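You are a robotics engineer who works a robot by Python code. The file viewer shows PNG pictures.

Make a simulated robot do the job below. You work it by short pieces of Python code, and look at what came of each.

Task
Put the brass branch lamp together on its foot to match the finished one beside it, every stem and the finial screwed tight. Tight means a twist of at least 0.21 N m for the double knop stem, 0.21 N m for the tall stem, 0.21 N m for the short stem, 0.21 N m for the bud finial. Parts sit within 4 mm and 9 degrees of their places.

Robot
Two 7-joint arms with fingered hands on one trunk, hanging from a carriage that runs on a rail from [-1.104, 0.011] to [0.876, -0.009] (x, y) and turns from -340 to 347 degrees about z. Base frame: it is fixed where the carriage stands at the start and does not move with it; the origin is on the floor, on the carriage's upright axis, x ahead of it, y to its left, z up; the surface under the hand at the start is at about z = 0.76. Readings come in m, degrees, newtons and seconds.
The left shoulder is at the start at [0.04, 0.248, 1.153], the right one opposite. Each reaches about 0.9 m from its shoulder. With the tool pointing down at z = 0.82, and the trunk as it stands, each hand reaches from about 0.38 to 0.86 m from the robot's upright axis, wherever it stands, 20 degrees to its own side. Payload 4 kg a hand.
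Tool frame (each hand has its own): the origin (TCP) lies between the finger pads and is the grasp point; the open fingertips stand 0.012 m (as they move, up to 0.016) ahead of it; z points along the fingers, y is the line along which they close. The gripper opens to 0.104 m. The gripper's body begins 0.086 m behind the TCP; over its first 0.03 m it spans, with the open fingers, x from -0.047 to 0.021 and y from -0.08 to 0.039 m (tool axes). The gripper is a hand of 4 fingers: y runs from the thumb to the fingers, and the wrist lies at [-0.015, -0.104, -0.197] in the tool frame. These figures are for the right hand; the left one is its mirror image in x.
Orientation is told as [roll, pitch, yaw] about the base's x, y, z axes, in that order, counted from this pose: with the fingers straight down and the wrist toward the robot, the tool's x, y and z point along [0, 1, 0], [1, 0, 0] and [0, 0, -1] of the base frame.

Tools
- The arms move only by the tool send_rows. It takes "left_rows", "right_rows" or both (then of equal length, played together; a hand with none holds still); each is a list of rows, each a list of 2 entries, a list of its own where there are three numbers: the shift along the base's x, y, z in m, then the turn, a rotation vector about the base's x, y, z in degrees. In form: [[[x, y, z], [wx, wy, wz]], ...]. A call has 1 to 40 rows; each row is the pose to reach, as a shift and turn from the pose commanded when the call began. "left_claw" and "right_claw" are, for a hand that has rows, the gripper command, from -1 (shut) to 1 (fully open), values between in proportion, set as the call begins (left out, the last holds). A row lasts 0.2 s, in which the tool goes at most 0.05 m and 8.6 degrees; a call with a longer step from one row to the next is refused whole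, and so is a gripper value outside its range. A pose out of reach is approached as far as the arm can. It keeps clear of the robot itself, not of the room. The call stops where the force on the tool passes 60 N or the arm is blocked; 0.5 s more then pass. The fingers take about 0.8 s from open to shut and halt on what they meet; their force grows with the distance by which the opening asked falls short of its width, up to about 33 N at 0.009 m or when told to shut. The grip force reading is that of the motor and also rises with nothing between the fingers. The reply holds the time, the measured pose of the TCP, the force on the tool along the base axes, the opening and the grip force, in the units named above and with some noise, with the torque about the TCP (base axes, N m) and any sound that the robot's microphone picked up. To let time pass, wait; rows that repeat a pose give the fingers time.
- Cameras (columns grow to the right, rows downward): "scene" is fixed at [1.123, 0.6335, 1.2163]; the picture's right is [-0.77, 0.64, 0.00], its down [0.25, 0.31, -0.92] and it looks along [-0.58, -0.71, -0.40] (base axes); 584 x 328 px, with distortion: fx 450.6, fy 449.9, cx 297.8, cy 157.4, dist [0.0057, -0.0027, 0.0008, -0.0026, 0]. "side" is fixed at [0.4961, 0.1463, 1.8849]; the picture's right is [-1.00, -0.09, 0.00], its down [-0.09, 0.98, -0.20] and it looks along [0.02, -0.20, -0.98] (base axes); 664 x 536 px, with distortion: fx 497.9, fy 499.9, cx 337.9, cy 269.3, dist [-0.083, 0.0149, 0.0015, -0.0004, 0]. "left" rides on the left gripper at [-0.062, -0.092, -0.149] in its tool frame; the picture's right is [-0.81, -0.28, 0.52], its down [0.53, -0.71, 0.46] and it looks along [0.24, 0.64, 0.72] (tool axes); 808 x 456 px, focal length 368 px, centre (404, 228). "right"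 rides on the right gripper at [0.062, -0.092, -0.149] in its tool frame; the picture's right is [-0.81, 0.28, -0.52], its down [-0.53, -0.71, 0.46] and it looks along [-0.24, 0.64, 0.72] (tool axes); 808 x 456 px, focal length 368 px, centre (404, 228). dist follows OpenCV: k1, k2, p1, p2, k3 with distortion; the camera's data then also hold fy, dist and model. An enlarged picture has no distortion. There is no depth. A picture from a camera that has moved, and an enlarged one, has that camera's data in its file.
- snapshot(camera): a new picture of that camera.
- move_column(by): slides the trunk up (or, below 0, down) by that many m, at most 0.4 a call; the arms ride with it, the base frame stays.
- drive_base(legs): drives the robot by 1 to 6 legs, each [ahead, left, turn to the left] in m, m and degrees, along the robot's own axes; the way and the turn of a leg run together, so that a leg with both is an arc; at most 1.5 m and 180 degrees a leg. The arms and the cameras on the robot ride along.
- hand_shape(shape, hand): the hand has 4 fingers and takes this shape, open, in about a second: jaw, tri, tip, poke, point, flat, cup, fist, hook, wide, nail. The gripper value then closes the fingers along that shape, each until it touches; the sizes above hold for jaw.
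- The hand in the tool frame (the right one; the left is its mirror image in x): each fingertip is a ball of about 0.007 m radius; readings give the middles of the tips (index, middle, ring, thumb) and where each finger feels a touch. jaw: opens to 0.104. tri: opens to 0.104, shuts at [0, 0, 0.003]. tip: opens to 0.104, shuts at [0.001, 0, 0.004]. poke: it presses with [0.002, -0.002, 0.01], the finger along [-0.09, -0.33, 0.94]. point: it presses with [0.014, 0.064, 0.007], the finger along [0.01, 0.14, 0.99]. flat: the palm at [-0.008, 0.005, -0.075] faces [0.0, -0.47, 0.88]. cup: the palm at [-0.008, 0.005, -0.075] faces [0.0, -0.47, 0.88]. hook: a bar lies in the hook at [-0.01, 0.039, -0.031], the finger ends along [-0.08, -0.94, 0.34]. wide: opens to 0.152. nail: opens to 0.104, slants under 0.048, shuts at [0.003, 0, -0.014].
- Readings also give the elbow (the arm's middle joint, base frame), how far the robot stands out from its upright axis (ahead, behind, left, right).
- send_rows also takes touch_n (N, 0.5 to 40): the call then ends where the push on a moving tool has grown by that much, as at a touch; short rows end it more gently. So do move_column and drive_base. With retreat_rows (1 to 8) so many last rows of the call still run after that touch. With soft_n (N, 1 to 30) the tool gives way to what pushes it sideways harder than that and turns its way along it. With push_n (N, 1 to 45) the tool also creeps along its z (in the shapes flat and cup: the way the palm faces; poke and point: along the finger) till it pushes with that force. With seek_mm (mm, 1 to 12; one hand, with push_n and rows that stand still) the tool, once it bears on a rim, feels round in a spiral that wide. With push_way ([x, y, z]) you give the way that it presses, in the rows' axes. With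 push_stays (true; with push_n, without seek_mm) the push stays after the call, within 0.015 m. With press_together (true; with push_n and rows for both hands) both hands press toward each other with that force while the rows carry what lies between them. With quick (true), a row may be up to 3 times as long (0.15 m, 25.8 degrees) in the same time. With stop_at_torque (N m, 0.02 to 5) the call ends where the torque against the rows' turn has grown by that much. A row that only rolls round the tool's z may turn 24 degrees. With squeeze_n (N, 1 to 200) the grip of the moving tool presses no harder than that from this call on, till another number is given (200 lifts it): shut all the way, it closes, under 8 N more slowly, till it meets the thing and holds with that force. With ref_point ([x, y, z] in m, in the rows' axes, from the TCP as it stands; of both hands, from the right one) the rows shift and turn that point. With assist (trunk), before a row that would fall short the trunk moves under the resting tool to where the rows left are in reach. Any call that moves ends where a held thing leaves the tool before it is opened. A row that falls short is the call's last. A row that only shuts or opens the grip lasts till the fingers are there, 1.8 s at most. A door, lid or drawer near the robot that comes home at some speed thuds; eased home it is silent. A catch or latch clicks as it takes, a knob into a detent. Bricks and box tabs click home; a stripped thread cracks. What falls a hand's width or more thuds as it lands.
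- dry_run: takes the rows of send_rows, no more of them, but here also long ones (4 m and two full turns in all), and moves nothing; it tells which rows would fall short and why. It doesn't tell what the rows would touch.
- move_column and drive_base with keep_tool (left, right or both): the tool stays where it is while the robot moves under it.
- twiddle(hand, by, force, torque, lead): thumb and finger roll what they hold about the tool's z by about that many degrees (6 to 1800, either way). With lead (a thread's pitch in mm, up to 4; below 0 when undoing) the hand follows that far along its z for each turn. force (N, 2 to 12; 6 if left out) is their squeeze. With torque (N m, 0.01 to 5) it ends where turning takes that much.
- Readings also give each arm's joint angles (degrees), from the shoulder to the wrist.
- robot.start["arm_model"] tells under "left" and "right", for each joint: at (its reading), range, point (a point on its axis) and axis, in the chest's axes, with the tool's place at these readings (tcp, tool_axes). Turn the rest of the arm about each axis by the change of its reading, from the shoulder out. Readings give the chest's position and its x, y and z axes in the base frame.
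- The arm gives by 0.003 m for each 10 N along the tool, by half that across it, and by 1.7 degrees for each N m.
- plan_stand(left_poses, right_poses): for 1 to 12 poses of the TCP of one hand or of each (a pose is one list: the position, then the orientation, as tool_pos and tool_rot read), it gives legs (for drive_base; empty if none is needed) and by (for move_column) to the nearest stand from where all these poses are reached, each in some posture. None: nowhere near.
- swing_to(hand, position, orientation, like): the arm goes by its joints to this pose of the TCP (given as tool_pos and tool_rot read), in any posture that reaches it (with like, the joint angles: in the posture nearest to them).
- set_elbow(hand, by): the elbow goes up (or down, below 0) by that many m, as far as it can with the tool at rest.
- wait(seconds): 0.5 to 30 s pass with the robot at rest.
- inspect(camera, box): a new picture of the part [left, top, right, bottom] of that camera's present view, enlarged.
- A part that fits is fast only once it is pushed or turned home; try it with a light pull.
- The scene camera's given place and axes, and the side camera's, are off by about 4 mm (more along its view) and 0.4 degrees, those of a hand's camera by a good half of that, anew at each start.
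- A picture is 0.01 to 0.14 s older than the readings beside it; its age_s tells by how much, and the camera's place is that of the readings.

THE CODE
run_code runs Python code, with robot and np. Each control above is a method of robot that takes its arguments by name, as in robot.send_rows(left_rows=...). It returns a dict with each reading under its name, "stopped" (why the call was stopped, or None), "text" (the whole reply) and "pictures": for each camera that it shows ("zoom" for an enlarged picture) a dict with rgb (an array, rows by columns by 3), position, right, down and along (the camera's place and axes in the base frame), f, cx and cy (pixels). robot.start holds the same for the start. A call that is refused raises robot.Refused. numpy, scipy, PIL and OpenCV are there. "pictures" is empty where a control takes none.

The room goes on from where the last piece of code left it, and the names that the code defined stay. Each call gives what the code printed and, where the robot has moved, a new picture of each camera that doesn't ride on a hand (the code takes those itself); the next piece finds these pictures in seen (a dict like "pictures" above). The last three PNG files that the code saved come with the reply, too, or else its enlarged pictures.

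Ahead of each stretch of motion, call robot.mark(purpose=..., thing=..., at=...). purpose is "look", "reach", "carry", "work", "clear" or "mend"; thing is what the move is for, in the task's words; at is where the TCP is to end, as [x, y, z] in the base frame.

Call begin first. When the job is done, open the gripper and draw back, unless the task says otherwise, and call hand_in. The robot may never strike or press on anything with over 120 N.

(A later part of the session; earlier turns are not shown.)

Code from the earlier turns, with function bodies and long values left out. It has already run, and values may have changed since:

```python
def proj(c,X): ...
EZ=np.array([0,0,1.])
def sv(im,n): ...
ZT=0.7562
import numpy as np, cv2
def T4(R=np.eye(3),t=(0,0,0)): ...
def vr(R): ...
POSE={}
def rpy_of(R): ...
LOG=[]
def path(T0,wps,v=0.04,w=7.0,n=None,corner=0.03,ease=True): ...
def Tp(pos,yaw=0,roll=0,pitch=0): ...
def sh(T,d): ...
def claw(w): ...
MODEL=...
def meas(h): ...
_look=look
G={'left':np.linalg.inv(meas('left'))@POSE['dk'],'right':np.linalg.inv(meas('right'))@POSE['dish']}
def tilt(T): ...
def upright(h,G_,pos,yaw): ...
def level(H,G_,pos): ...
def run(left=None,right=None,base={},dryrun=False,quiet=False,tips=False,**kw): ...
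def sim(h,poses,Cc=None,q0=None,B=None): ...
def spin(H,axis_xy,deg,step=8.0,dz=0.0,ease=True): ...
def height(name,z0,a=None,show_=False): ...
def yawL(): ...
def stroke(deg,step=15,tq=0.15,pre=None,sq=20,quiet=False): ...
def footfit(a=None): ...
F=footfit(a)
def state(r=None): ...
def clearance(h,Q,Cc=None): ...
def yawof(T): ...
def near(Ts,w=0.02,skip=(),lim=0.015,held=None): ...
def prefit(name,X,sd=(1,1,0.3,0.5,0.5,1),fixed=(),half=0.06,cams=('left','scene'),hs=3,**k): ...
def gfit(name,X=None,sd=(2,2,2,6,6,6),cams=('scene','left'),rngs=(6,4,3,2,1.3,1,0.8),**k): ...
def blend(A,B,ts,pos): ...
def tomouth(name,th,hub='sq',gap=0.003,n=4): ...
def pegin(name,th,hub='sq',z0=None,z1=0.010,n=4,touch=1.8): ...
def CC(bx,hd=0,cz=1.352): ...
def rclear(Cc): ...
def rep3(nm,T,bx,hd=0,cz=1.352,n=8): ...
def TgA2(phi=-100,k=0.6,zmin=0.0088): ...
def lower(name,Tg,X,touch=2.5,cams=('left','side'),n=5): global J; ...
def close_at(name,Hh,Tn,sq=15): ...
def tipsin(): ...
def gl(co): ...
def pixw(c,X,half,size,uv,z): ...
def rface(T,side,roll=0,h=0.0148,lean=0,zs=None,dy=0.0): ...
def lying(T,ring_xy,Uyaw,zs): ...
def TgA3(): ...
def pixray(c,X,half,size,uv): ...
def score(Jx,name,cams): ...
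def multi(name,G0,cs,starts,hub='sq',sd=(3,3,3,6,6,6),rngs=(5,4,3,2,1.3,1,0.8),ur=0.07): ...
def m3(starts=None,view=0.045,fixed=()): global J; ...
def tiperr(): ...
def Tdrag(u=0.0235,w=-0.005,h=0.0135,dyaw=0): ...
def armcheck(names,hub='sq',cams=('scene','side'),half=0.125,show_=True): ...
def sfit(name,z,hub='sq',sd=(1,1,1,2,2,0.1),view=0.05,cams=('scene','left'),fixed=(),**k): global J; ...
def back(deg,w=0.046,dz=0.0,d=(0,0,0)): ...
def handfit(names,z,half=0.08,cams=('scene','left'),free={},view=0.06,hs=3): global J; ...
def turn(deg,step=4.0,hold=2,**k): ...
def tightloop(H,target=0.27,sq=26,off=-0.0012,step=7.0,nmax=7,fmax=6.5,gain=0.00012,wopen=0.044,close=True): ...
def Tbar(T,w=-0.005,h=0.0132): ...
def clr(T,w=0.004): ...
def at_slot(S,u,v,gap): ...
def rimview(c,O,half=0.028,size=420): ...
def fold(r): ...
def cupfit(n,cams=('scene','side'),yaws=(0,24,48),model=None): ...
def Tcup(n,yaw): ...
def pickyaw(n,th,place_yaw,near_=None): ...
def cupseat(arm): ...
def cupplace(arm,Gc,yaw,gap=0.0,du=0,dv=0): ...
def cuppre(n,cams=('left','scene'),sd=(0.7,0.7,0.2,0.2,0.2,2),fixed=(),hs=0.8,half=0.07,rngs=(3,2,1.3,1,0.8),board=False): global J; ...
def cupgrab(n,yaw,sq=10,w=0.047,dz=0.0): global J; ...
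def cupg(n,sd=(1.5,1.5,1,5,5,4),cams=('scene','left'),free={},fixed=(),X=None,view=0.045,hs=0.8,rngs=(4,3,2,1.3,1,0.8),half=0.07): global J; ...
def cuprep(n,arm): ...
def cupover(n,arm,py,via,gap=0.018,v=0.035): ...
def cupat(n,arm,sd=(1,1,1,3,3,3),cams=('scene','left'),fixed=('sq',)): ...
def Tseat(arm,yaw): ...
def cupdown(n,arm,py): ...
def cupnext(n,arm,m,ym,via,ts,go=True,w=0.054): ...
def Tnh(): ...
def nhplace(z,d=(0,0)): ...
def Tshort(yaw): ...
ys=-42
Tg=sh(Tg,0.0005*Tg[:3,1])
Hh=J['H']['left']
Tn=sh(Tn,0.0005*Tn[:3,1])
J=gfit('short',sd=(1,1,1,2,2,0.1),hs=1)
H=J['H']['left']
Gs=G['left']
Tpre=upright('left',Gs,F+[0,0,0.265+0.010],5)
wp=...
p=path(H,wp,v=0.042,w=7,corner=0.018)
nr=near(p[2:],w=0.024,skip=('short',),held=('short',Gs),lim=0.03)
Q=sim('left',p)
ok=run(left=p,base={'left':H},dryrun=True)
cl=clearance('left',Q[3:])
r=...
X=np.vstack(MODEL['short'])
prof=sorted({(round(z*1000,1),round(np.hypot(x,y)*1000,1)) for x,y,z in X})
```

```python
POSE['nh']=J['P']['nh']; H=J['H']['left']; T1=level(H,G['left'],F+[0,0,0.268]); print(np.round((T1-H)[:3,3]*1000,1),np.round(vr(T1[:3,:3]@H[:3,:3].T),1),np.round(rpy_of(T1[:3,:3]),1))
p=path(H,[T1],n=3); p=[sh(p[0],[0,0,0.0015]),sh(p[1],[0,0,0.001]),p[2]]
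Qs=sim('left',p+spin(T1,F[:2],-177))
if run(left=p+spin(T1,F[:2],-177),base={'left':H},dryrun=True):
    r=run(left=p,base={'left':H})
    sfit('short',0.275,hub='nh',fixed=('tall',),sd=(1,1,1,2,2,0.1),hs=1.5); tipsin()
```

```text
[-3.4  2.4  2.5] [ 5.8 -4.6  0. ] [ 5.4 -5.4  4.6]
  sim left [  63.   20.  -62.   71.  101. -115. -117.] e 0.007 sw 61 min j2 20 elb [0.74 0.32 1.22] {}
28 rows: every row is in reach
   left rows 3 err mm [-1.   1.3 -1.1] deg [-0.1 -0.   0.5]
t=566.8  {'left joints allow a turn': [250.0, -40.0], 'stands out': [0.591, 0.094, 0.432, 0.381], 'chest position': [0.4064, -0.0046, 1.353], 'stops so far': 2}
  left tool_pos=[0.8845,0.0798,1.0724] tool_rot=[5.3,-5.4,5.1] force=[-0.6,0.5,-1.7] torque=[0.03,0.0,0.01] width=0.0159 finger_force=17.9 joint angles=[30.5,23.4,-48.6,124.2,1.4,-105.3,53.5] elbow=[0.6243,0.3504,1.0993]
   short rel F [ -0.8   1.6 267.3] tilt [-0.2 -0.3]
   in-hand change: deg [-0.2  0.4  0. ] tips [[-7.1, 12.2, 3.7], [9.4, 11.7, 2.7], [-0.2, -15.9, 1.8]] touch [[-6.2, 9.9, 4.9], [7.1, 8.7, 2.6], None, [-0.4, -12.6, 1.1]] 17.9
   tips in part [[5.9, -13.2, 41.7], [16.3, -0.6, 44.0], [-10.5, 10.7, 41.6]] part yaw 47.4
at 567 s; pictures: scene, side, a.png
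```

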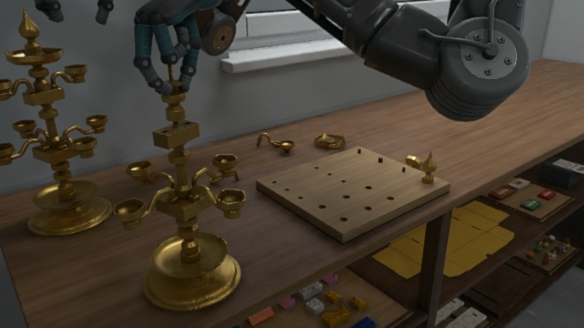

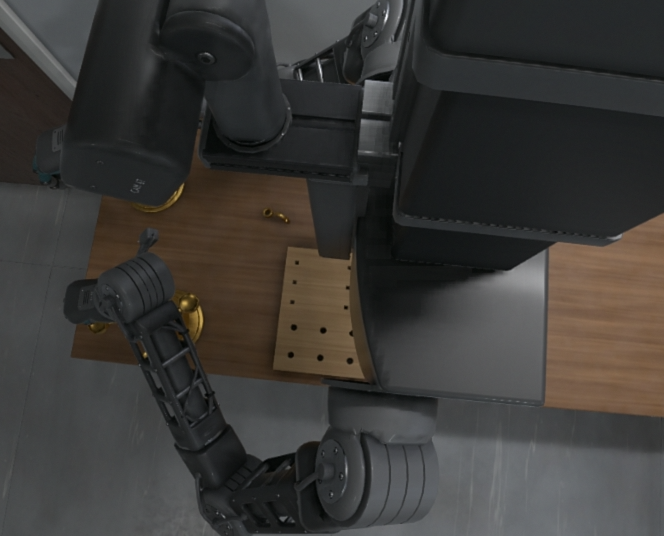

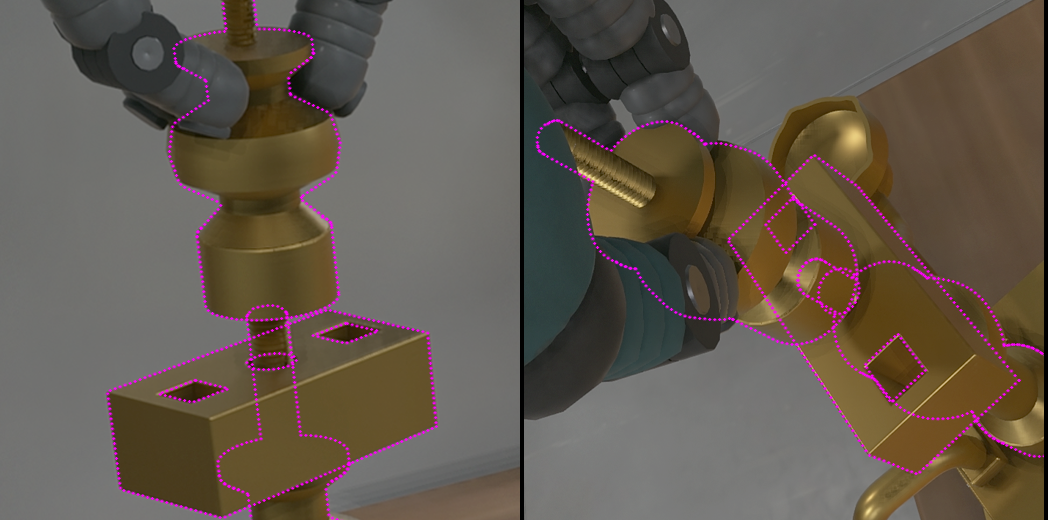

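```python
H=J['H']['left']; T1=level(H,G['left'],F+[0,0,0.2662]); T2=level(H,G['left'],F+[0,0,0.2570])
r=run(left=[T1]+path(T1,[T2],n=5),base={'left':H},touch_n=4)
sfit('short',0.275,hub='nh',fixed=('tall',),sd=(1,1,1,2,2,0.1),hs=1.5); tipsin()
```

```text
left rows 6 err mm [-0.8 -0.9  2.7] deg [ 0.2 -0.2 -0. ]
t=568.6 STOP: stopped in row 6 (left hand): the force on the tool changed by as much as was asked; the commanded pose now lies on the row's line, as far along as th {'left joints allow a turn': [250.0, -20.0], 'stands out': [0.591, 0.094, 0.431, 0.381], 'chest position': [0.4064, -0.0047, 1.353], 'stops so far': 2}
  left tool_pos=[0.8848,0.0777,1.065] tool_rot=[5.2,-5.4,5.1] force=[0.1,-1.0,-2.1] torque=[0.0,-0.06,-0.02] width=0.0163 finger_force=17.3 joint angles=[30.0,23.3,-49.1,123.4,0.7,-104.3,53.8] elbow=[0.6232,0.3495,1.0962]
   short rel F [ -0.5  -0.4 259.1] tilt [-0.1  0.2]
   in-hand change: deg [ 0.2 -0.4 -0. ] tips [[-7.1, 12.2, 3.7], [9.4, 11.7, 2.7], [-0.2, -15.9, 1.8]] touch [[-6.7, 11.4, 4.6], [6.7, 10.0, 4.8], None, [-0.6, -13.1, 1.6]] 17.3
   tips in part [[6.0, -13.4, 42.0], [16.4, -0.8, 44.5], [-10.4, 10.5, 41.9]] part yaw 47.3
at 569 s; pictures: scene, side, a.png
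```

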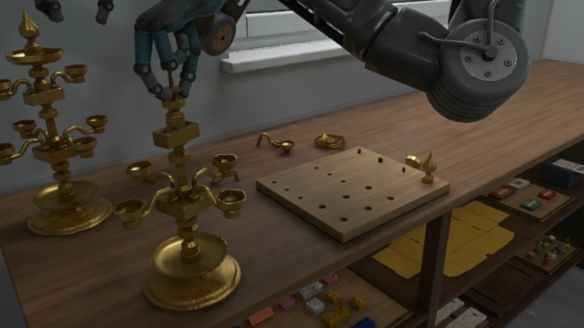

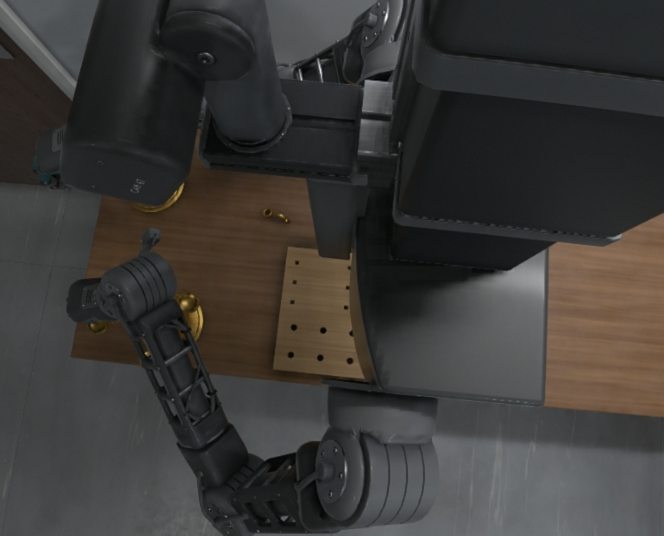

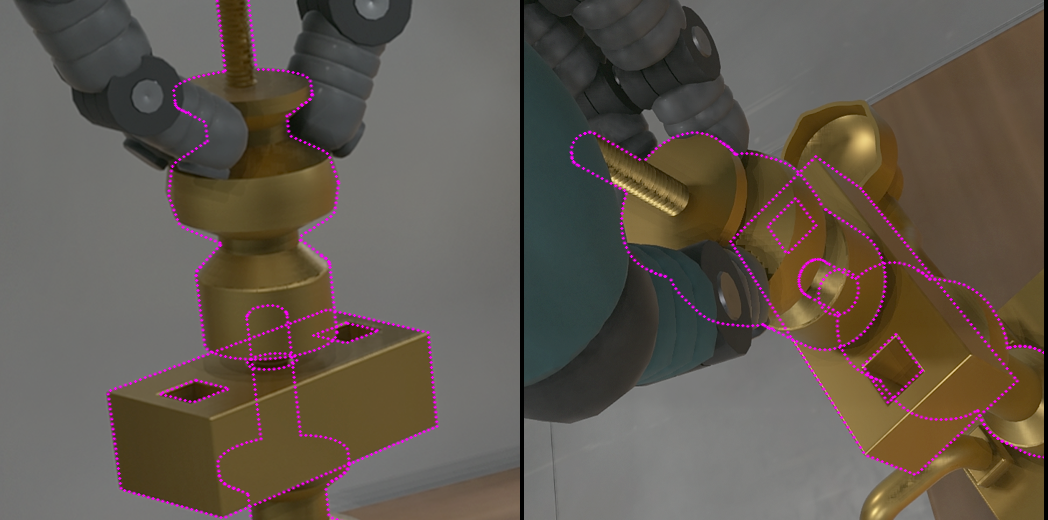

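```python
H=J['H']['left']; ax=J['W']['left'][:2,3]*0.5+F[:2]*0.5
p=spin(H,ax,-170,dz=-0.0003)
robot.mark(purpose='work',thing='screw the short stem down',at=p[-1][:3,3].round(3).tolist())
if run(left=p,base={'left':H},dryrun=True):
    r=run(left=p,base={'left':H},push_n=3,push_way=[0,0,-1])
    sfit('short',0.275,hub='nh',fixed=('tall',),sd=(1,1,1,2,2,0.1),hs=2); tipsin(); print('nh yaw',yawof(J['P']['nh']))
```

```text
24 rows: every row is in reach
   left rows 24 err mm [-1.  -0.6 -0.3] deg [-0.1 -0.1  0. ]
t=573.8  {'left joints allow a turn': [70.0, -260.0], 'stands out': [0.659, 0.094, 0.419, 0.381], 'chest position': [0.4063, -0.005, 1.353], 'stops so far': 2}
  left tool_pos=[0.8834,0.0759,1.0641] tool_rot=[5.3,-5.3,-164.9] force=[-2.4,-1.5,0.9] torque=[-0.05,0.08,0.02] width=0.0159 finger_force=17.6 joint angles=[58.5,20.2,-55.7,74.2,97.3,-115.5,-110.3] elbow=[0.7257,0.328,1.2041]
   short rel F [ -0.1  -0.  258.8] tilt [0.1 0.4]
   in-hand change: deg [-0.3  0.6  0. ] tips [[-7.1, 12.2, 3.7], [8.7, 12.9, 3.5], [-0.2, -15.9, 1.8]] touch [[-5.8, 10.9, 4.0], [6.4, 10.1, 6.8], None, [0.3, -12.6, 1.9]] 17.6
   tips in part [[6.0, -13.2, 41.7], [17.0, -1.9, 43.3], [-10.3, 10.7, 41.7]] part yaw -122.6
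nh yaw 18.109607792187735
at 574 s; pictures: scene, side, a.png
```

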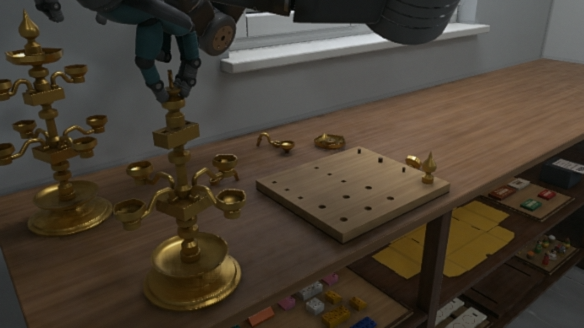

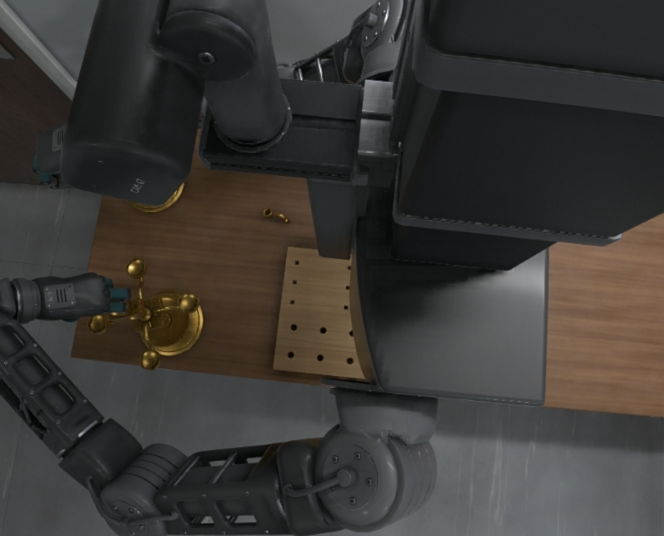

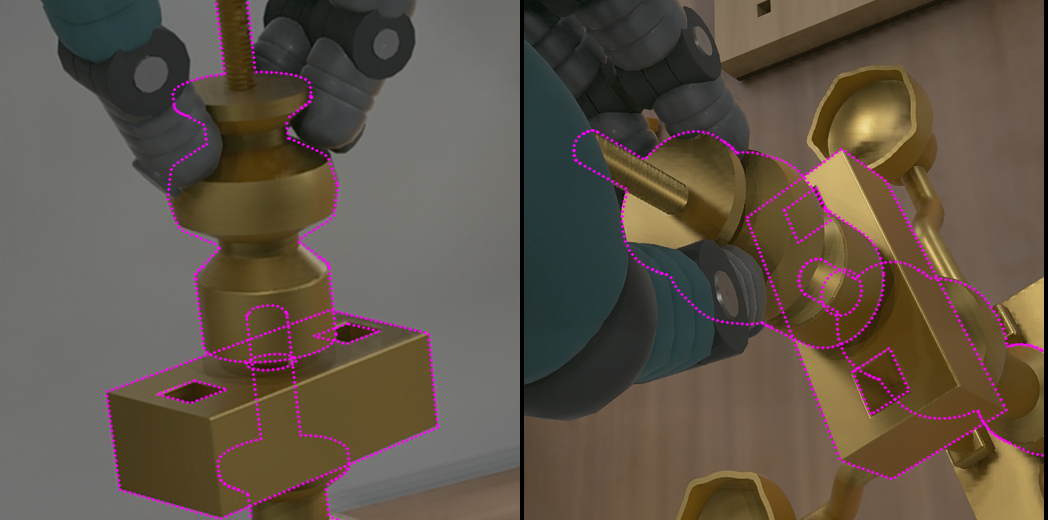

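```python
H=J['H']['left']; POSE['short']=T4(t=F+[0,0,0.2586]); zk=ZT+0.2586+0.0335
def Tax(yaw,z): 
    T=Tp([F[0],F[1],z],yaw); return sh(T,0.0005*T[:3,1])
Hu=Tax(-160,zk); p=[H]+path(H,[Hu],n=2,ease=False)
ys_=np.linspace(-160,5,10)[1:]; ys_=np.array([-148,-127,-106,-85,-64,-43,-22,-5,5.0]); p+=[Tax(y,zk) for y in ys_]
nr=near(p,w=0.046,lim=0.02)
if run(left=p,base={'left':H},dryrun=True):
    r=run(left=p,base={'left':H},left_claw=claw(0.046))
    H=handfit(['tall'],0.285,free={'short':(0.7,0.7,0.7,1,1,0.1),'nh':(0.5,0.5,0.3,0.3,0.3,2)}); print('short',np.round((J['P']['short'][:3,3]-F)*1000,1),tilt(J['P']['short']),'nh',yawof(J['P']['nh']))
```

```text
near {'short': (np.float64(6.0), 'thumb', 2)}
12 rows: every row is in reach
   left rows 12 err mm [-0.3  0.7  0.3] deg [-0.6 -0.2 -0.1]
t=577.4  {'left joints allow a turn': [240.0, -90.0], 'stands out': [0.592, 0.094, 0.488, 0.381], 'chest position': [0.4061, -0.0042, 1.3526], 'stops so far': 2}
  left tool_pos=[0.8852,0.0784,1.0529] tool_rot=[-0.6,-0.1,4.9] force=[0.5,-1.2,-0.2] torque=[-0.02,0.01,-0.05] width=0.0478 finger_force=0.1 joint angles=[43.4,34.8,-60.1,122.5,21.3,-96.6,70.2] elbow=[0.6589,0.4041,1.157]
  hand rel F [  0.2  -1.  293.4] axis in tool [ 1.  -0.2  3.5]
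short [ -0.5  -1.1 258.4] [0.3 0.3] nh 21.285121077626858
at 577 s; pictures: scene, side, a.png
```

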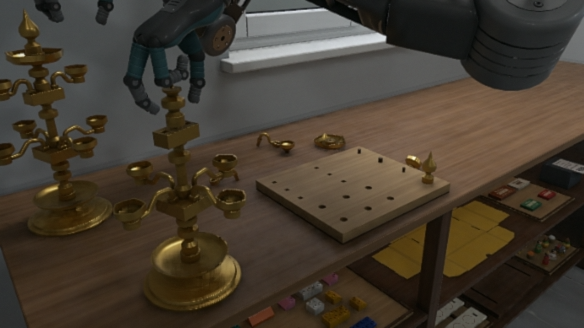

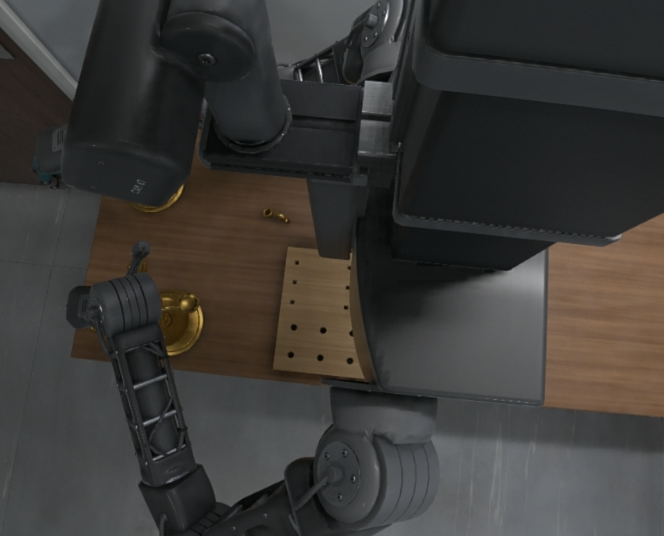

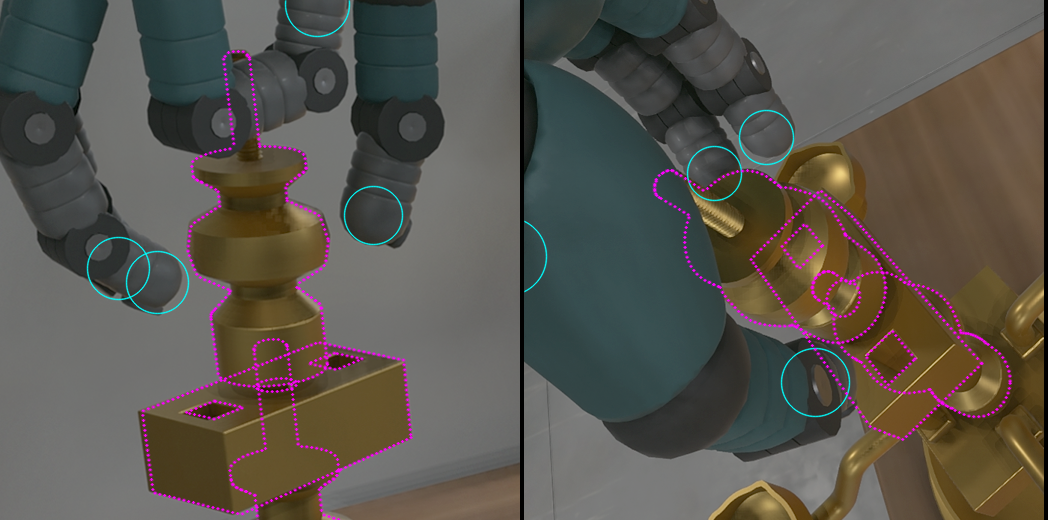

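```python
r,d=stroke(175,pre=[0,0.0005,-0.0022]); state(); h=height('short',0.2578)
if d>170:
    back(175,dz=-0.0007,w=0.044); r,d=stroke(175); state(); h=height('short',h-0.0007,show_=True)
```

```text
stroke 175 t=580.6 F [2.7, -5.2, 0.1] T [-0.04, 0.03, 0.03] grip 20.2 pos [  0.6  -3.1 287.9] None []
  t=580.6 yaw -170.4 F [ 2.7 -5.2  0.1] T [-0.04, 0.03, 0.03] Taxis 0.03 grip 20.2 ctr [-2.8  0.6 19.9] tips [[-8.4, 19.7], [9.7, 16.1], [1.1, -18.9]] pos [  0.6  -3.1 287.9]  []
   short height 258.24  dx -0.45
  back t=584.7 yaw 5.0 pos [ -1.2   0.2 287.9] [50.3, 37.6, -68.0, 122.2, 24.8, -94.0, 75.9] None
  stroke 176 t=588.8 F [-1.0, -5.9, -0.1] T [0.02, 0.02, 0.02] grip 20.2 pos [  0.4   0.2 288.6] None []
  t=588.8 yaw -170.6 F [-1.  -5.9 -0.1] T [0.02, 0.02, 0.02] Taxis 0.02 grip 20.2 ctr [-1.2 -0.2 20.2] tips [[-9.1, 18.4], [9.7, 16.8], [1.3, -20.3]] pos [  0.4   0.2 288.6]  []
   short height 257.68  dx -0.25
at 589 s; pictures: scene, side, a.png
```

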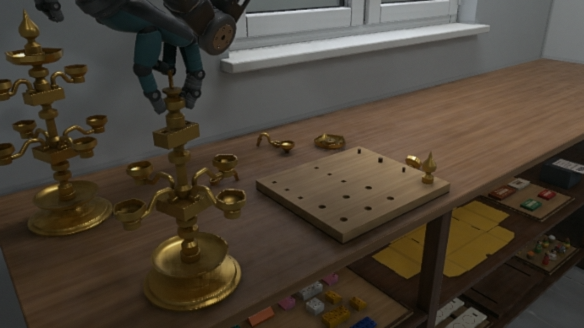

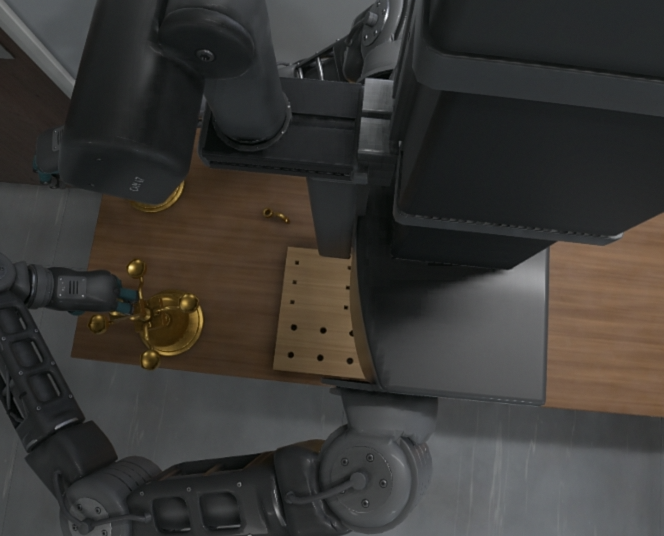

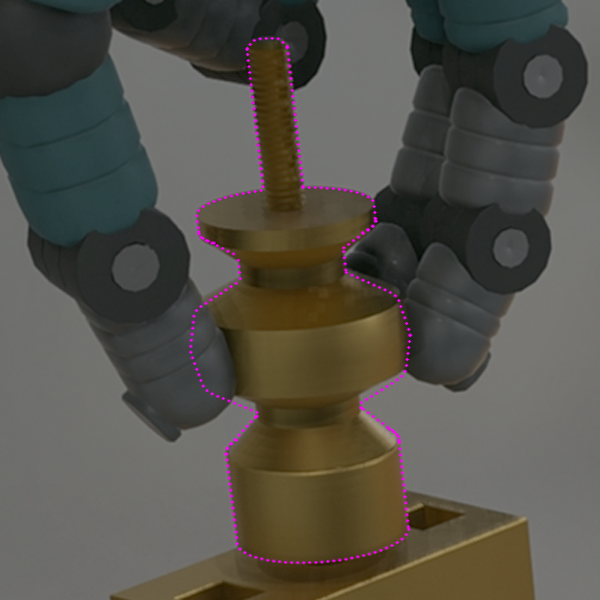

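```python
POSE['short']=T4(t=F+[0,0,0.2575])
H=handfit([],0.285,free={'tall':(1,1,0.3,0.3,0.3,0.1),'short':(1.5,1.5,0.7,1,1,0.1),'nh':(1.5,1.5,0.3,0.5,0.5,2)})
for n in ('tall','nh','short'): print(n,np.round((J['P'][n][:3,3]-F)*1000,1),tilt(J['P'][n]),round(yawof(J['P'][n]),1))
print('foot',np.round((footfit()-F)*1000,1), 'meas',np.round((meas('left')[:3,3]-F)*1000,1))
for tag,r_ in LOG[-8:]: print(tag,r_['clock'],r_['left_tool_pos'],r_['left_tool_rot'],r_['left_force'],r_['left_finger_force'])
```

```text
hand rel F [ -0.3  -1.1 288.1] axis in tool [-1.  -0.5  3.5]
tall [ -0.7  -0.8 149.6] [-0.  -0.2] 0.0
nh [ -0.2  -0.1 234.4] [ 0.4 -0.2] 18.6
short [ -0.5  -0.8 257.4] [-0.1  0.1] 0.0
foot [0.  0.4 0. ] meas [  0.4   0.2 288.6]
run 555.9 [0.8895, 0.0757, 1.0721] [0.0, -0.4, 4.9] [0.3, 0.8, -1.7] 18.9
run 566.8 [0.8845, 0.0798, 1.0724] [5.3, -5.4, 5.1] [-0.6, 0.5, -1.7] 17.9
run 568.6 [0.8848, 0.0777, 1.065] [5.2, -5.4, 5.1] [0.1, -1.0, -2.1] 17.3
run 573.8 [0.8834, 0.0759, 1.0641] [5.3, -5.3, -164.9] [-2.4, -1.5, 0.9] 17.6
run 577.4 [0.8852, 0.0784, 1.0529] [-0.6, -0.1, 4.9] [0.5, -1.2, -0.2] 0.1
send 580.6 [0.8856, 0.0745, 1.0484] [0.1, -0.4, -170.4] [2.7, -5.2, 0.1] 20.2
send 584.7 [0.8838, 0.0778, 1.0484] [-0.2, -0.1, 5.0] [-0.2, 0.5, 0.1] 0.1
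send 588.8 [0.8854, 0.0778, 1.0491] [-0.2, -0.3, -170.6] [-1.0, -5.9, -0.1] 20.2
at 589 s; pictures: a.png
```

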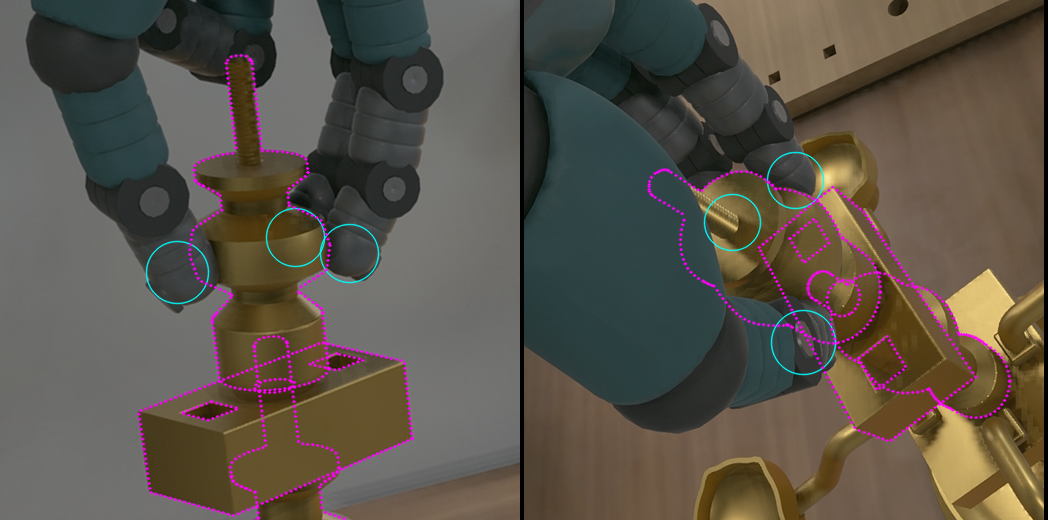

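```python
AX=F[:2]+[-0.0004,-0.0005]
def Tax2(yaw,z,ox=0.0007,oy=0.0005):
    T=Tp([AX[0],AX[1],z],yaw); return sh(T,-ox*T[:3,0]+oy*T[:3,1])
def yaws(a,b,step):
    n=int(np.ceil(abs(b-a)/step))+1; k=np.arange(n); sp=np.minimum(1,np.minimum((k+1)/2,(n-k)/2)); return a+(b-a)*np.cumsum(sp)/sp.sum()
def back2(H,z,y1=5,w=0.044):
    y0=rpy_of(H[:3,:3])[2]; y0=y0-360 if y0>100 else y0
    p=[Tax2(y0,z)]+[Tax2(y,z) for y in yaws(y0,y1,21)]; p[0]=T4(p[0][:3,:3],H[:3,3])
    r=run(left=p,base={'left':H},left_claw=claw(w),quiet=True); print('  back t=%.1f'%r['clock'],r['left_force'],r['left_joint angles'],r['stopped']); return r
def stroke2(H,z,y1=-170,sq=12,tq=0.12,step=15,lead=0.00125,ox=0.0007):
    y0=rpy_of(H[:3,:3])[2]; ys_=yaws(y0,y1,step)
    p=[Tax2(y0,z,ox)]+[Tax2(y,z-lead*(y0-y)/360,ox) for y in ys_]
    ya=yawL(); r=run(left=p,base={'left':H},left_claw=-1,squeeze_n=sq,stop_at_torque=tq,quiet=True); d=(ya-yawL())%360; d=d-360 if d>300 else d
    print('  stroke %.0f'%d); state(); return r,d
def hfit(name,z,hub='nh',fixed=('tall',),zc=0.03):
    POSE[name]=T4(t=np.r_[AX,ZT+z])
    H=handfit(list(fixed),z+zc,free={name:(0.4,0.4,0.8,0.5,0.5,0.1),hub:(0.5,0.5,0.3,0.3,0.3,3)},hs=2); POSE[hub]=J['P'][hub]
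    print('   ',name,np.round((J['P'][name][:3,3]-F)*1000,1),hub,'yaw %.1f'%yawof(POSE[hub])); return H,J['P'][name][2,3]-ZT
h=0.2574
for i in range(2):
    back2(H,ZT+h+0.033); H,h_=hfit('short',h); h=0.5*(h+h_)
    r,d=stroke2(H,ZT+h+0.033); h-=0.00125*d/360; H,h_=hfit('short',h); h=0.5*(h+h_)
    if r['stopped'] or np.linalg.norm(r['left_force'][:2])>5: break
```

```text
Traceback (most recent call last):
  File "code224", line 21, in <module>
    back2(H,ZT+h+0.033); H,h_=hfit('short',h); h=0.5*(h+h_)
    ~~~~~^^^^^^^^^^^^^^
  File "code224", line 9, in back2
    r=run(left=p,base={'left':H},left_claw=claw(w),quiet=True); print('  back t=%.1f'%r['clock'],r['left_force'],r['left_joint angles'],r['stopped']); return r
  File "code30", line 8, in run
    r=upd(robot.send_rows(**rows,**kw),'run'); sync()
          ~~~~~~~~~~~~~~~^^^^^^^^^^^^^
Refused: row 2 steps farther than a row can; nothing moved
at 589 s; pictures: scene, side
```

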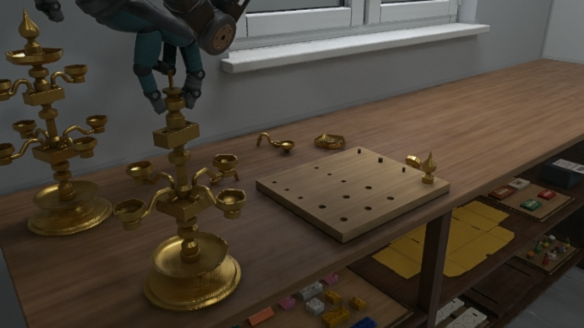

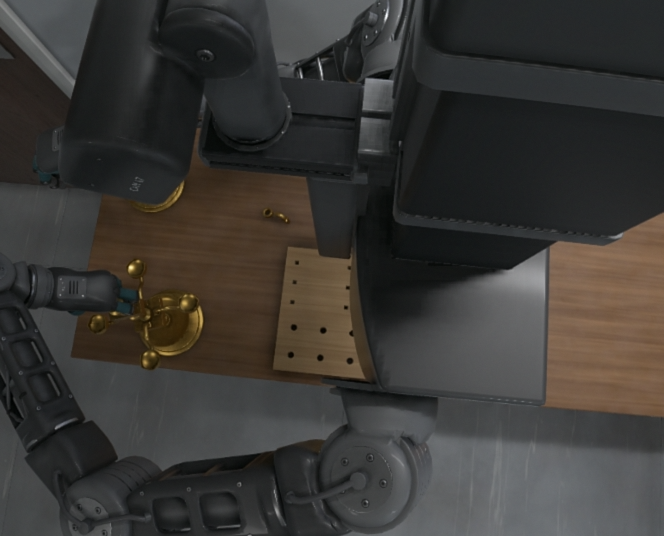

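```python
def back2(H,z,y1=5,w=0.044):
    y0=rpy_of(H[:3,:3])[2]; y0=y0-360 if y0>100 else y0
    p=[H,Tax2(y0+7,z)]+[Tax2(y,z) for y in yaws(y0,y1,21)[1:]]
    r=run(left=p,base={'left':H},left_claw=claw(w),quiet=True); print('  back t=%.1f'%r['clock'],r['left_force'],r['left_joint angles'],r['stopped']); return r
def back2(H,z,y1=5,w=0.044):
    y0=rpy_of(H[:3,:3])[2]; y0=y0-360 if y0>100 else y0
    n=int(np.ceil((y1-y0-7)/21-0.5))+1; sp=np.r_[np.ones(n-1),0.5]; ys_=y0+7+(y1-y0-7)*np.cumsum(sp)/sp.sum()
    p=[H,Tax2(y0+7,z)]+[Tax2(y,z) for y in ys_]
    r=run(left=p,base={'left':H},left_claw=claw(w),quiet=True); print('  back t=%.1f'%r['clock'],r['left_force'],r['left_joint angles'],r['stopped']); return r
h=0.2574
for i in range(2):
    back2(H,ZT+h+0.033); H,h_=hfit('short',h); h=0.5*(h+h_)
    r,d=stroke2(H,ZT+h+0.033); h-=0.00125*d/360; H,h_=hfit('short',h); h=0.5*(h+h_)
    if r['stopped'] or np.linalg.norm(r['left_force'][:2])>5: break
```

```text
back t=593.2 [0.1, -0.6, -0.2] [49.7, 37.1, -67.2, 121.9, 24.5, -95.0, 75.8] None
  hand rel F [  1.4   1.4 289.5] axis in tool [-1.2 -1.5  3.5]
    short [ -0.4  -0.9 257.3] nh yaw 19.7
  stroke 176
  t=596.9 yaw -170.4 F [-1.   1.1  1.6] T [-0.03, -0.01, 0.01] Taxis 0.01 grip 8.8 ctr [-0.6 -0.8 20. ] tips [[-9.2, 17.3], [8.8, 16.9], [-1.2, -20.8]] pos [ -2.2  -0.1 290.3]  []
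  hand rel F [ -1.2  -0.5 290.2] axis in tool [-0.2 -1.3  3.5]
    short [ -0.2  -0.2 257.1] nh yaw 19.0
  back t=600.8 [0.0, -0.1, 0.4] [51.4, 37.2, -69.0, 122.0, 25.0, -94.5, 76.8] None
  hand rel F [  1.3  -1.8 291.9] axis in tool [ 1.9 -1.1  3.5]
    short [ -0.3  -0.5 257.1] nh yaw 19.9
  stroke 175
  t=605.0 yaw -170.0 F [ 2.  -1.3  0.5] T [0.01, 0.01, 0.03] Taxis 0.03 grip 12.8 ctr [ 2.  -0.9 20. ] tips [[-9.1, 15.7], [9.2, 17.7], [0.2, -20.8]] pos [ -1.6  -0.  287. ]  []
  hand rel F [ -1.4   0.8 287.8] axis in tool [ 1.  -1.3  3.5]
    short [ -0.4  -0.1 256.7] nh yaw 18.7
at 605 s; pictures: scene, side, a.png
```

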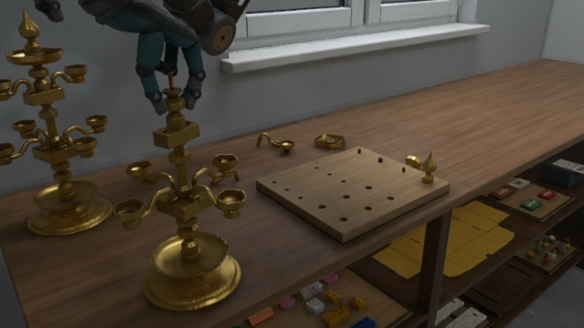

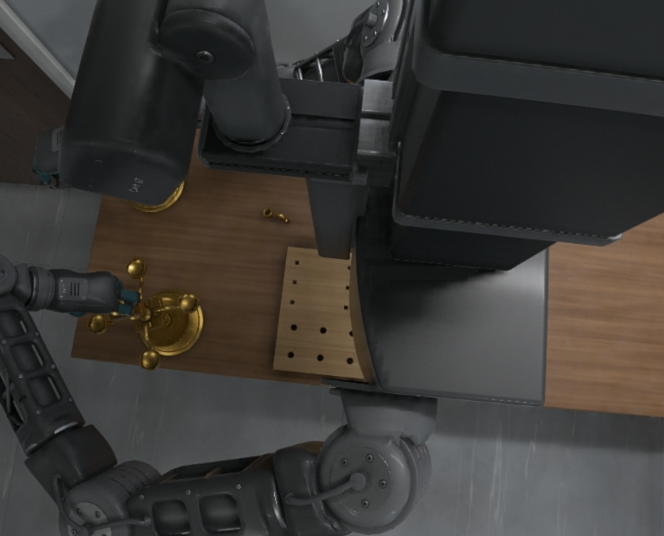

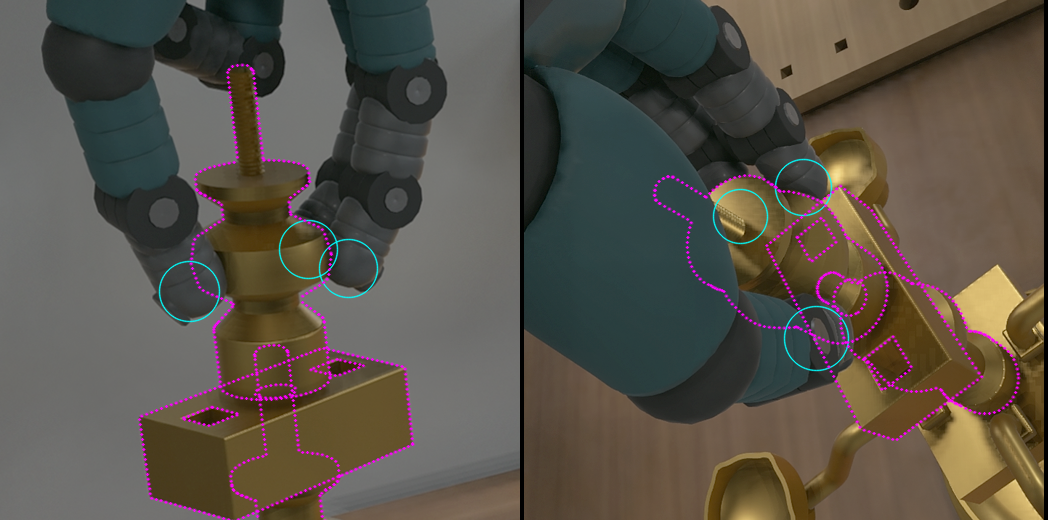

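```python
def zoomfix(z=0.285): 
    c=_look('scene',F+[0,0,z],0.055,6); return c
ZS=[zoomfix()]
def stroke2(H,z,y1=-170,sq=12,tq=0.12,step=15,lead=0.00125,ox=0.0007):
    y0=rpy_of(H[:3,:3])[2]; ys_=yaws(y0,y1,step)
    p=[Tax2(y0,z,ox)]*2+[Tax2(y,z-lead*(y0-y)/360,ox) for y in ys_]
    ya=yawL(); r=run(left=p,base={'left':H},left_claw=-1,squeeze_n=sq,stop_at_torque=tq,quiet=True); d=(ya-yawL())%360; d=d-360 if d>300 else d
    print('  stroke %.0f'%d); state(); return r,d
h=0.2566
for i in range(3):
    back2(H,ZT+h+0.033); H,h_=hfit('short',h); h=0.5*(h+h_)
    r,d=stroke2(H,ZT+h+0.033,sq=14); h-=0.00125*d/360; H,h_=hfit('short',h); h=0.5*(h+h_); ZS.append(zoomfix())
    if r['stopped'] or np.linalg.norm(r['left_force'][:2])>5: break
print(ZS[0].keys())
```

```text
back t=608.6 [-0.5, 0.6, -0.7] [51.4, 37.5, -69.1, 122.1, 25.3, -94.1, 76.6] None
  hand rel F [  0.6  -0.6 289.5] axis in tool [ 0.6 -0.5  3.5]
    short [  0.2  -0.  254.4] nh yaw 20.0
  stroke 175
  t=612.8 yaw -169.8 F [3.4 2.7 0. ] T [0.07, -0.01, 0.03] Taxis 0.02 grip 14.6 ctr [ 3.1 -0.2 20.7] tips [[-9.4, 16.2], [9.5, 19.4], [-1.0, -20.5]] pos [ -0.7   0.5 288.4]  []
  hand rel F [ -0.3   1.6 288.5] axis in tool [1.6 0.  3.5]
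    short [ -0.5  -0.3 256. ] nh yaw 18.6
  back t=616.5 [-0.6, 0.0, 0.2] [50.9, 37.0, -69.1, 122.0, 24.3, -94.3, 76.5] None
  hand rel F [ -0.3  -3.3 287.9] axis in tool [3.3 0.6 3.5]
    short [  0.2  -0.1 254.3] nh yaw 19.8
  stroke 175
  t=620.7 yaw -169.9 F [ 3.6  3.6 -0.8] T [0.04, -0.03, 0.01] Taxis -0.00 grip 14.1 ctr [ 2.3 -0.9 20.5] tips [[-8.4, 16.5], [8.7, 18.5], [-1.8, -21.0]] pos [ -1.5   0.9 287.2]  []
  hand rel F [ -0.8   1.2 287.6] axis in tool [ 1.3 -0.6  3.5]
    short [ -0.6  -0.6 254.1] nh yaw 18.3
dict_keys(['pos', 'R', 'f', 'cx', 'cy', 'rgb'])
at 621 s; pictures: scene, side, a.png
```

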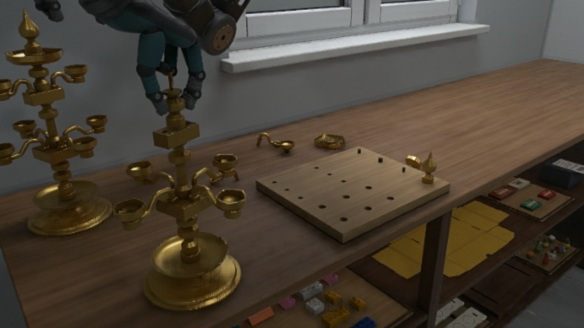

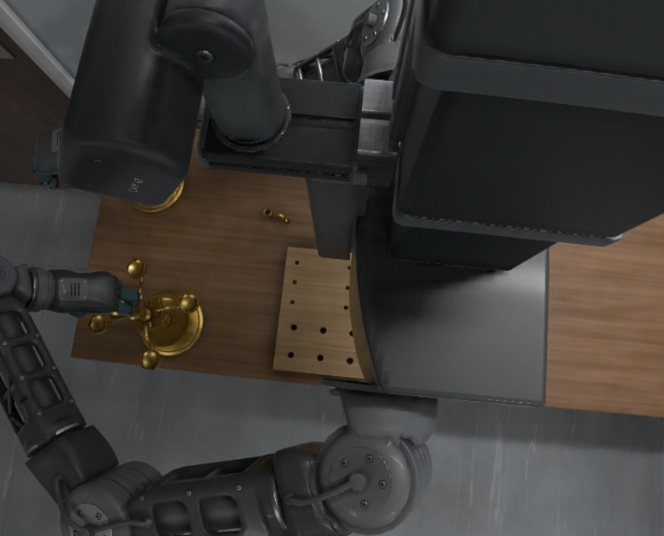

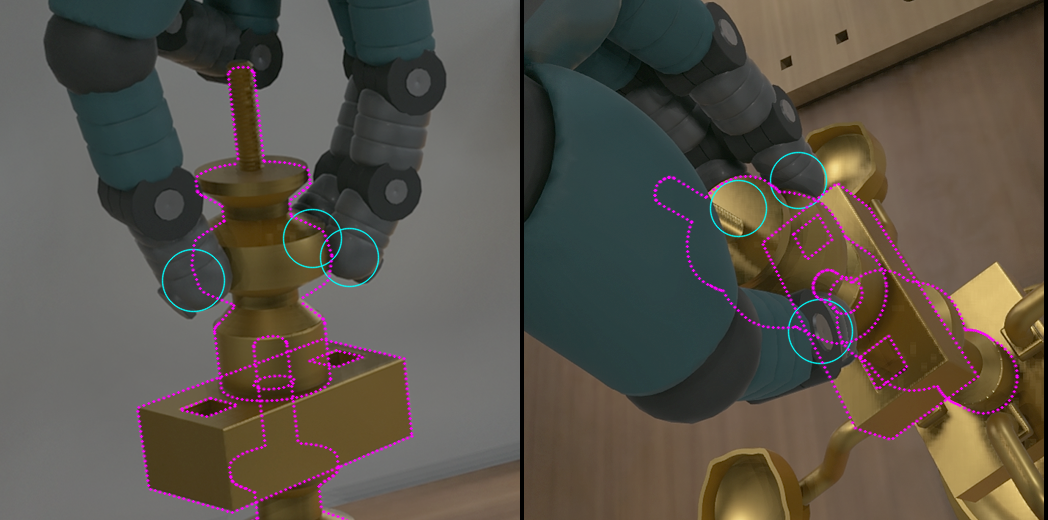

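```python
import cv2
def crop_(c,X,hw,hh):
    u,v=proj(c,np.atleast_2d(X))[0]; u,v=int(u),int(v); return c['rgb'][max(v-hh,0):v+hh,u-hw:u+hw]
ims=[cv2.resize(crop_(c,F+[0,0,0.275],70,110),None,fx=2.4,fy=2.4,interpolation=cv2.INTER_CUBIC) for c in ZS]
im=np.hstack(ims); im=np.clip(im.astype(float)*1.5,0,255).astype(np.uint8)
for y in range(0,im.shape[0],24): im[y,::4]=(0,255,255)
sv(im,'a.png')
c=ZS[0]; print('px per mm',np.diff(proj(c,np.array([F+[0,0,0.28],F+[0,0,0.281]])),axis=0))
for c in ZS[1:]:
    a=crop_(ZS[0],F+[0,0,0.272],28,14).astype(np.float32).mean(2); b=crop_(c,F+[0,0,0.272],28,24).astype(np.float32).mean(2)
    m=cv2.matchTemplate(b,a,cv2.TM_CCOEFF_NORMED)[:,0]; j=m.argmax(); print(j-10+0.5*(m[j-1]-m[j+1])/(m[j-1]-2*m[j]+m[j+1]),m.max())
```

```text
px per mm [[-0.4955 -4.3053]]
2.1897794008255005 0.9890481
4.581331193447113 0.9791109
at 621 s; pictures: a.png
```

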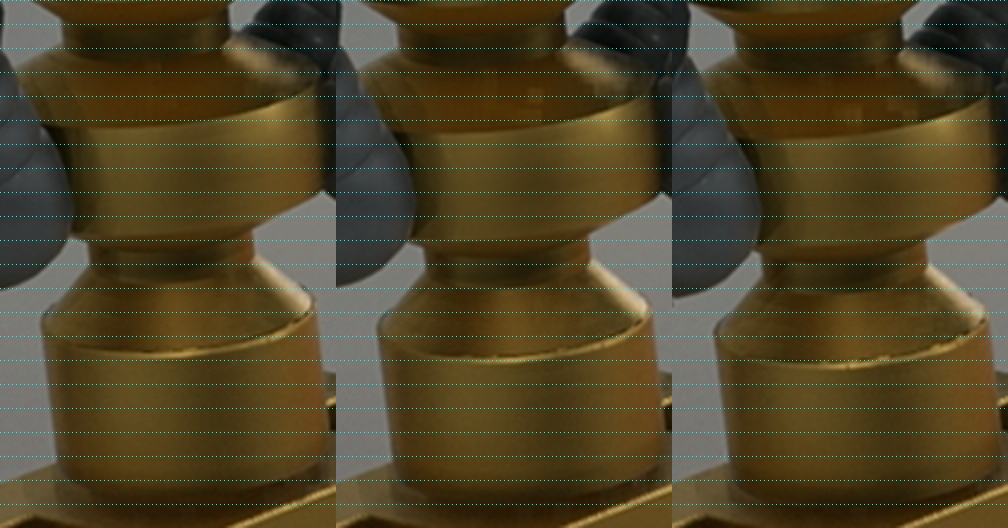

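```python
def hfit(name,z,hub='nh',fixed=('tall',),zc=0.03):
    POSE[name]=T4(t=np.r_[AX,ZT+z])
    H=handfit(list(fixed),z+zc,free={name:(0.3,0.3,0.15,0.3,0.3,0.1),hub:(0.4,0.4,0.2,0.3,0.3,3)},hs=2); POSE[hub]=J['P'][hub]
    print('   ',name,np.round((J['P'][name][:3,3]-F)*1000,1),hub,'yaw %.1f'%yawof(POSE[hub])); return H,J['P'][name][2,3]-ZT
def sink(c,c0,z):
    a=crop_(c0,F+[0,0,z],28,14).astype(np.float32).mean(2); b=crop_(c,F+[0,0,z],28,44).astype(np.float32).mean(2)
    m=cv2.matchTemplate(b,a,cv2.TM_CCOEFF_NORMED)[:,0]; j=m.argmax(); j=min(max(j,1),len(m)-2); return (j-30+0.5*(m[j-1]-m[j+1])/(m[j-1]-2*m[j]+m[j+1]))/4.305
h=0.2555; H,_=hfit('short',h)
for i in range(3):
    back2(H,ZT+h+0.033); H,_=hfit('short',h)
    r,d=stroke2(H,ZT+h+0.033,sq=14,ox=-0.0002,step=15 if i==0 else 11,tq=0.10); ZS.append(zoomfix()); h=0.2566-sink(ZS[-1],ZS[0],0.272)/1000; print('  h %.2f'%(h*1000))
    if r['stopped']: break
    H,_=hfit('short',h)
    if np.linalg.norm(r['left_force'][:2])>5.5: break
H,_=hfit('short',h)
```

```text
hand rel F [ -0.9   1.2 287.7] axis in tool [ 1.3 -0.7  3.5]
    short [ -0.5  -0.4 255.5] nh yaw 18.1
  back t=624.7 [0.6, 0.7, -0.4] [50.0, 37.1, -67.9, 122.1, 24.7, -94.3, 76.1] None
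  hand rel F [ -0.6  -2.7 287.7] axis in tool [2.6 0.8 3.5]
    short [ -0.3  -0.4 255.6] nh yaw 20.1
  stroke 175
  t=628.8 yaw -169.8 F [ 4.5 -3.  -0.3] T [0.0, -0.01, -0.02] Taxis -0.01 grip 14.1 ctr [-1.5 -0.9 20. ] tips [[-8.7, 17.8], [8.9, 16.2], [0.1, -20.8]] pos [  0.4  -2.2 288. ]  []
  h 254.95
  hand rel F [ -0.2  -2.2 288.1] axis in tool [-2.1 -0.6  3.5]
    short [ -0.4  -0.2 254.9] nh yaw 18.7
  back t=632.9 [-0.1, 0.0, 0.3] [48.4, 37.0, -66.3, 122.4, 23.7, -94.9, 74.8] None
  hand rel F [ -1.5   0.5 288.7] axis in tool [-0.7  1.5  3.5]
    short [ -0.2  -0.3 254.9] nh yaw 20.7
  stroke 175
  t=637.5 yaw -170.0 F [2.  1.8 1. ] T [-0.01, 0.0, 0.3] Taxis 0.30 grip 13.5 ctr [ 0.2  0.6 20. ] tips [[-10.3, 17.6], [10.1, 17.9], [-0.7, -19.4]] pos [ -2.    0.8 286.7]  []
  h 254.60
  hand rel F [ -0.    0.7 287. ] axis in tool [0.7 0.1 3.5]
    short [ -0.4  -0.3 254.6] nh yaw 14.3
  back t=641.0 [0.5, -0.5, -0.5] [51.0, 37.4, -68.9, 122.1, 25.0, -94.0, 76.6] None
  hand rel F [  0.2  -1.7 287.4] axis in tool [ 1.8 -0.1  3.5]
    short [ -0.2  -0.4 254.6] nh yaw 16.2
  stroke 128
  t=645.0 yaw -122.7 F [-9.5  4.9  0.7] T [-0.11, -0.04, 0.01] Taxis -0.02 grip 13.8 ctr [ 6.  -3.5 19. ] tips [[-8.2, 9.1], [9.9, 15.1], [-12.5, -7.9]] pos [ -8.8   0.4 285. ] stopped in row 15 (left hand): the torque grew by the amount asked; th []
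  h 254.26
  hand rel F [ -8.3   0.3 285.5] axis in tool [ 7.2 -4.3  3.5]
    short [ -0.1  -0.5 254.2] nh yaw 13.0
at 645 s; pictures: scene, side, a.png
```

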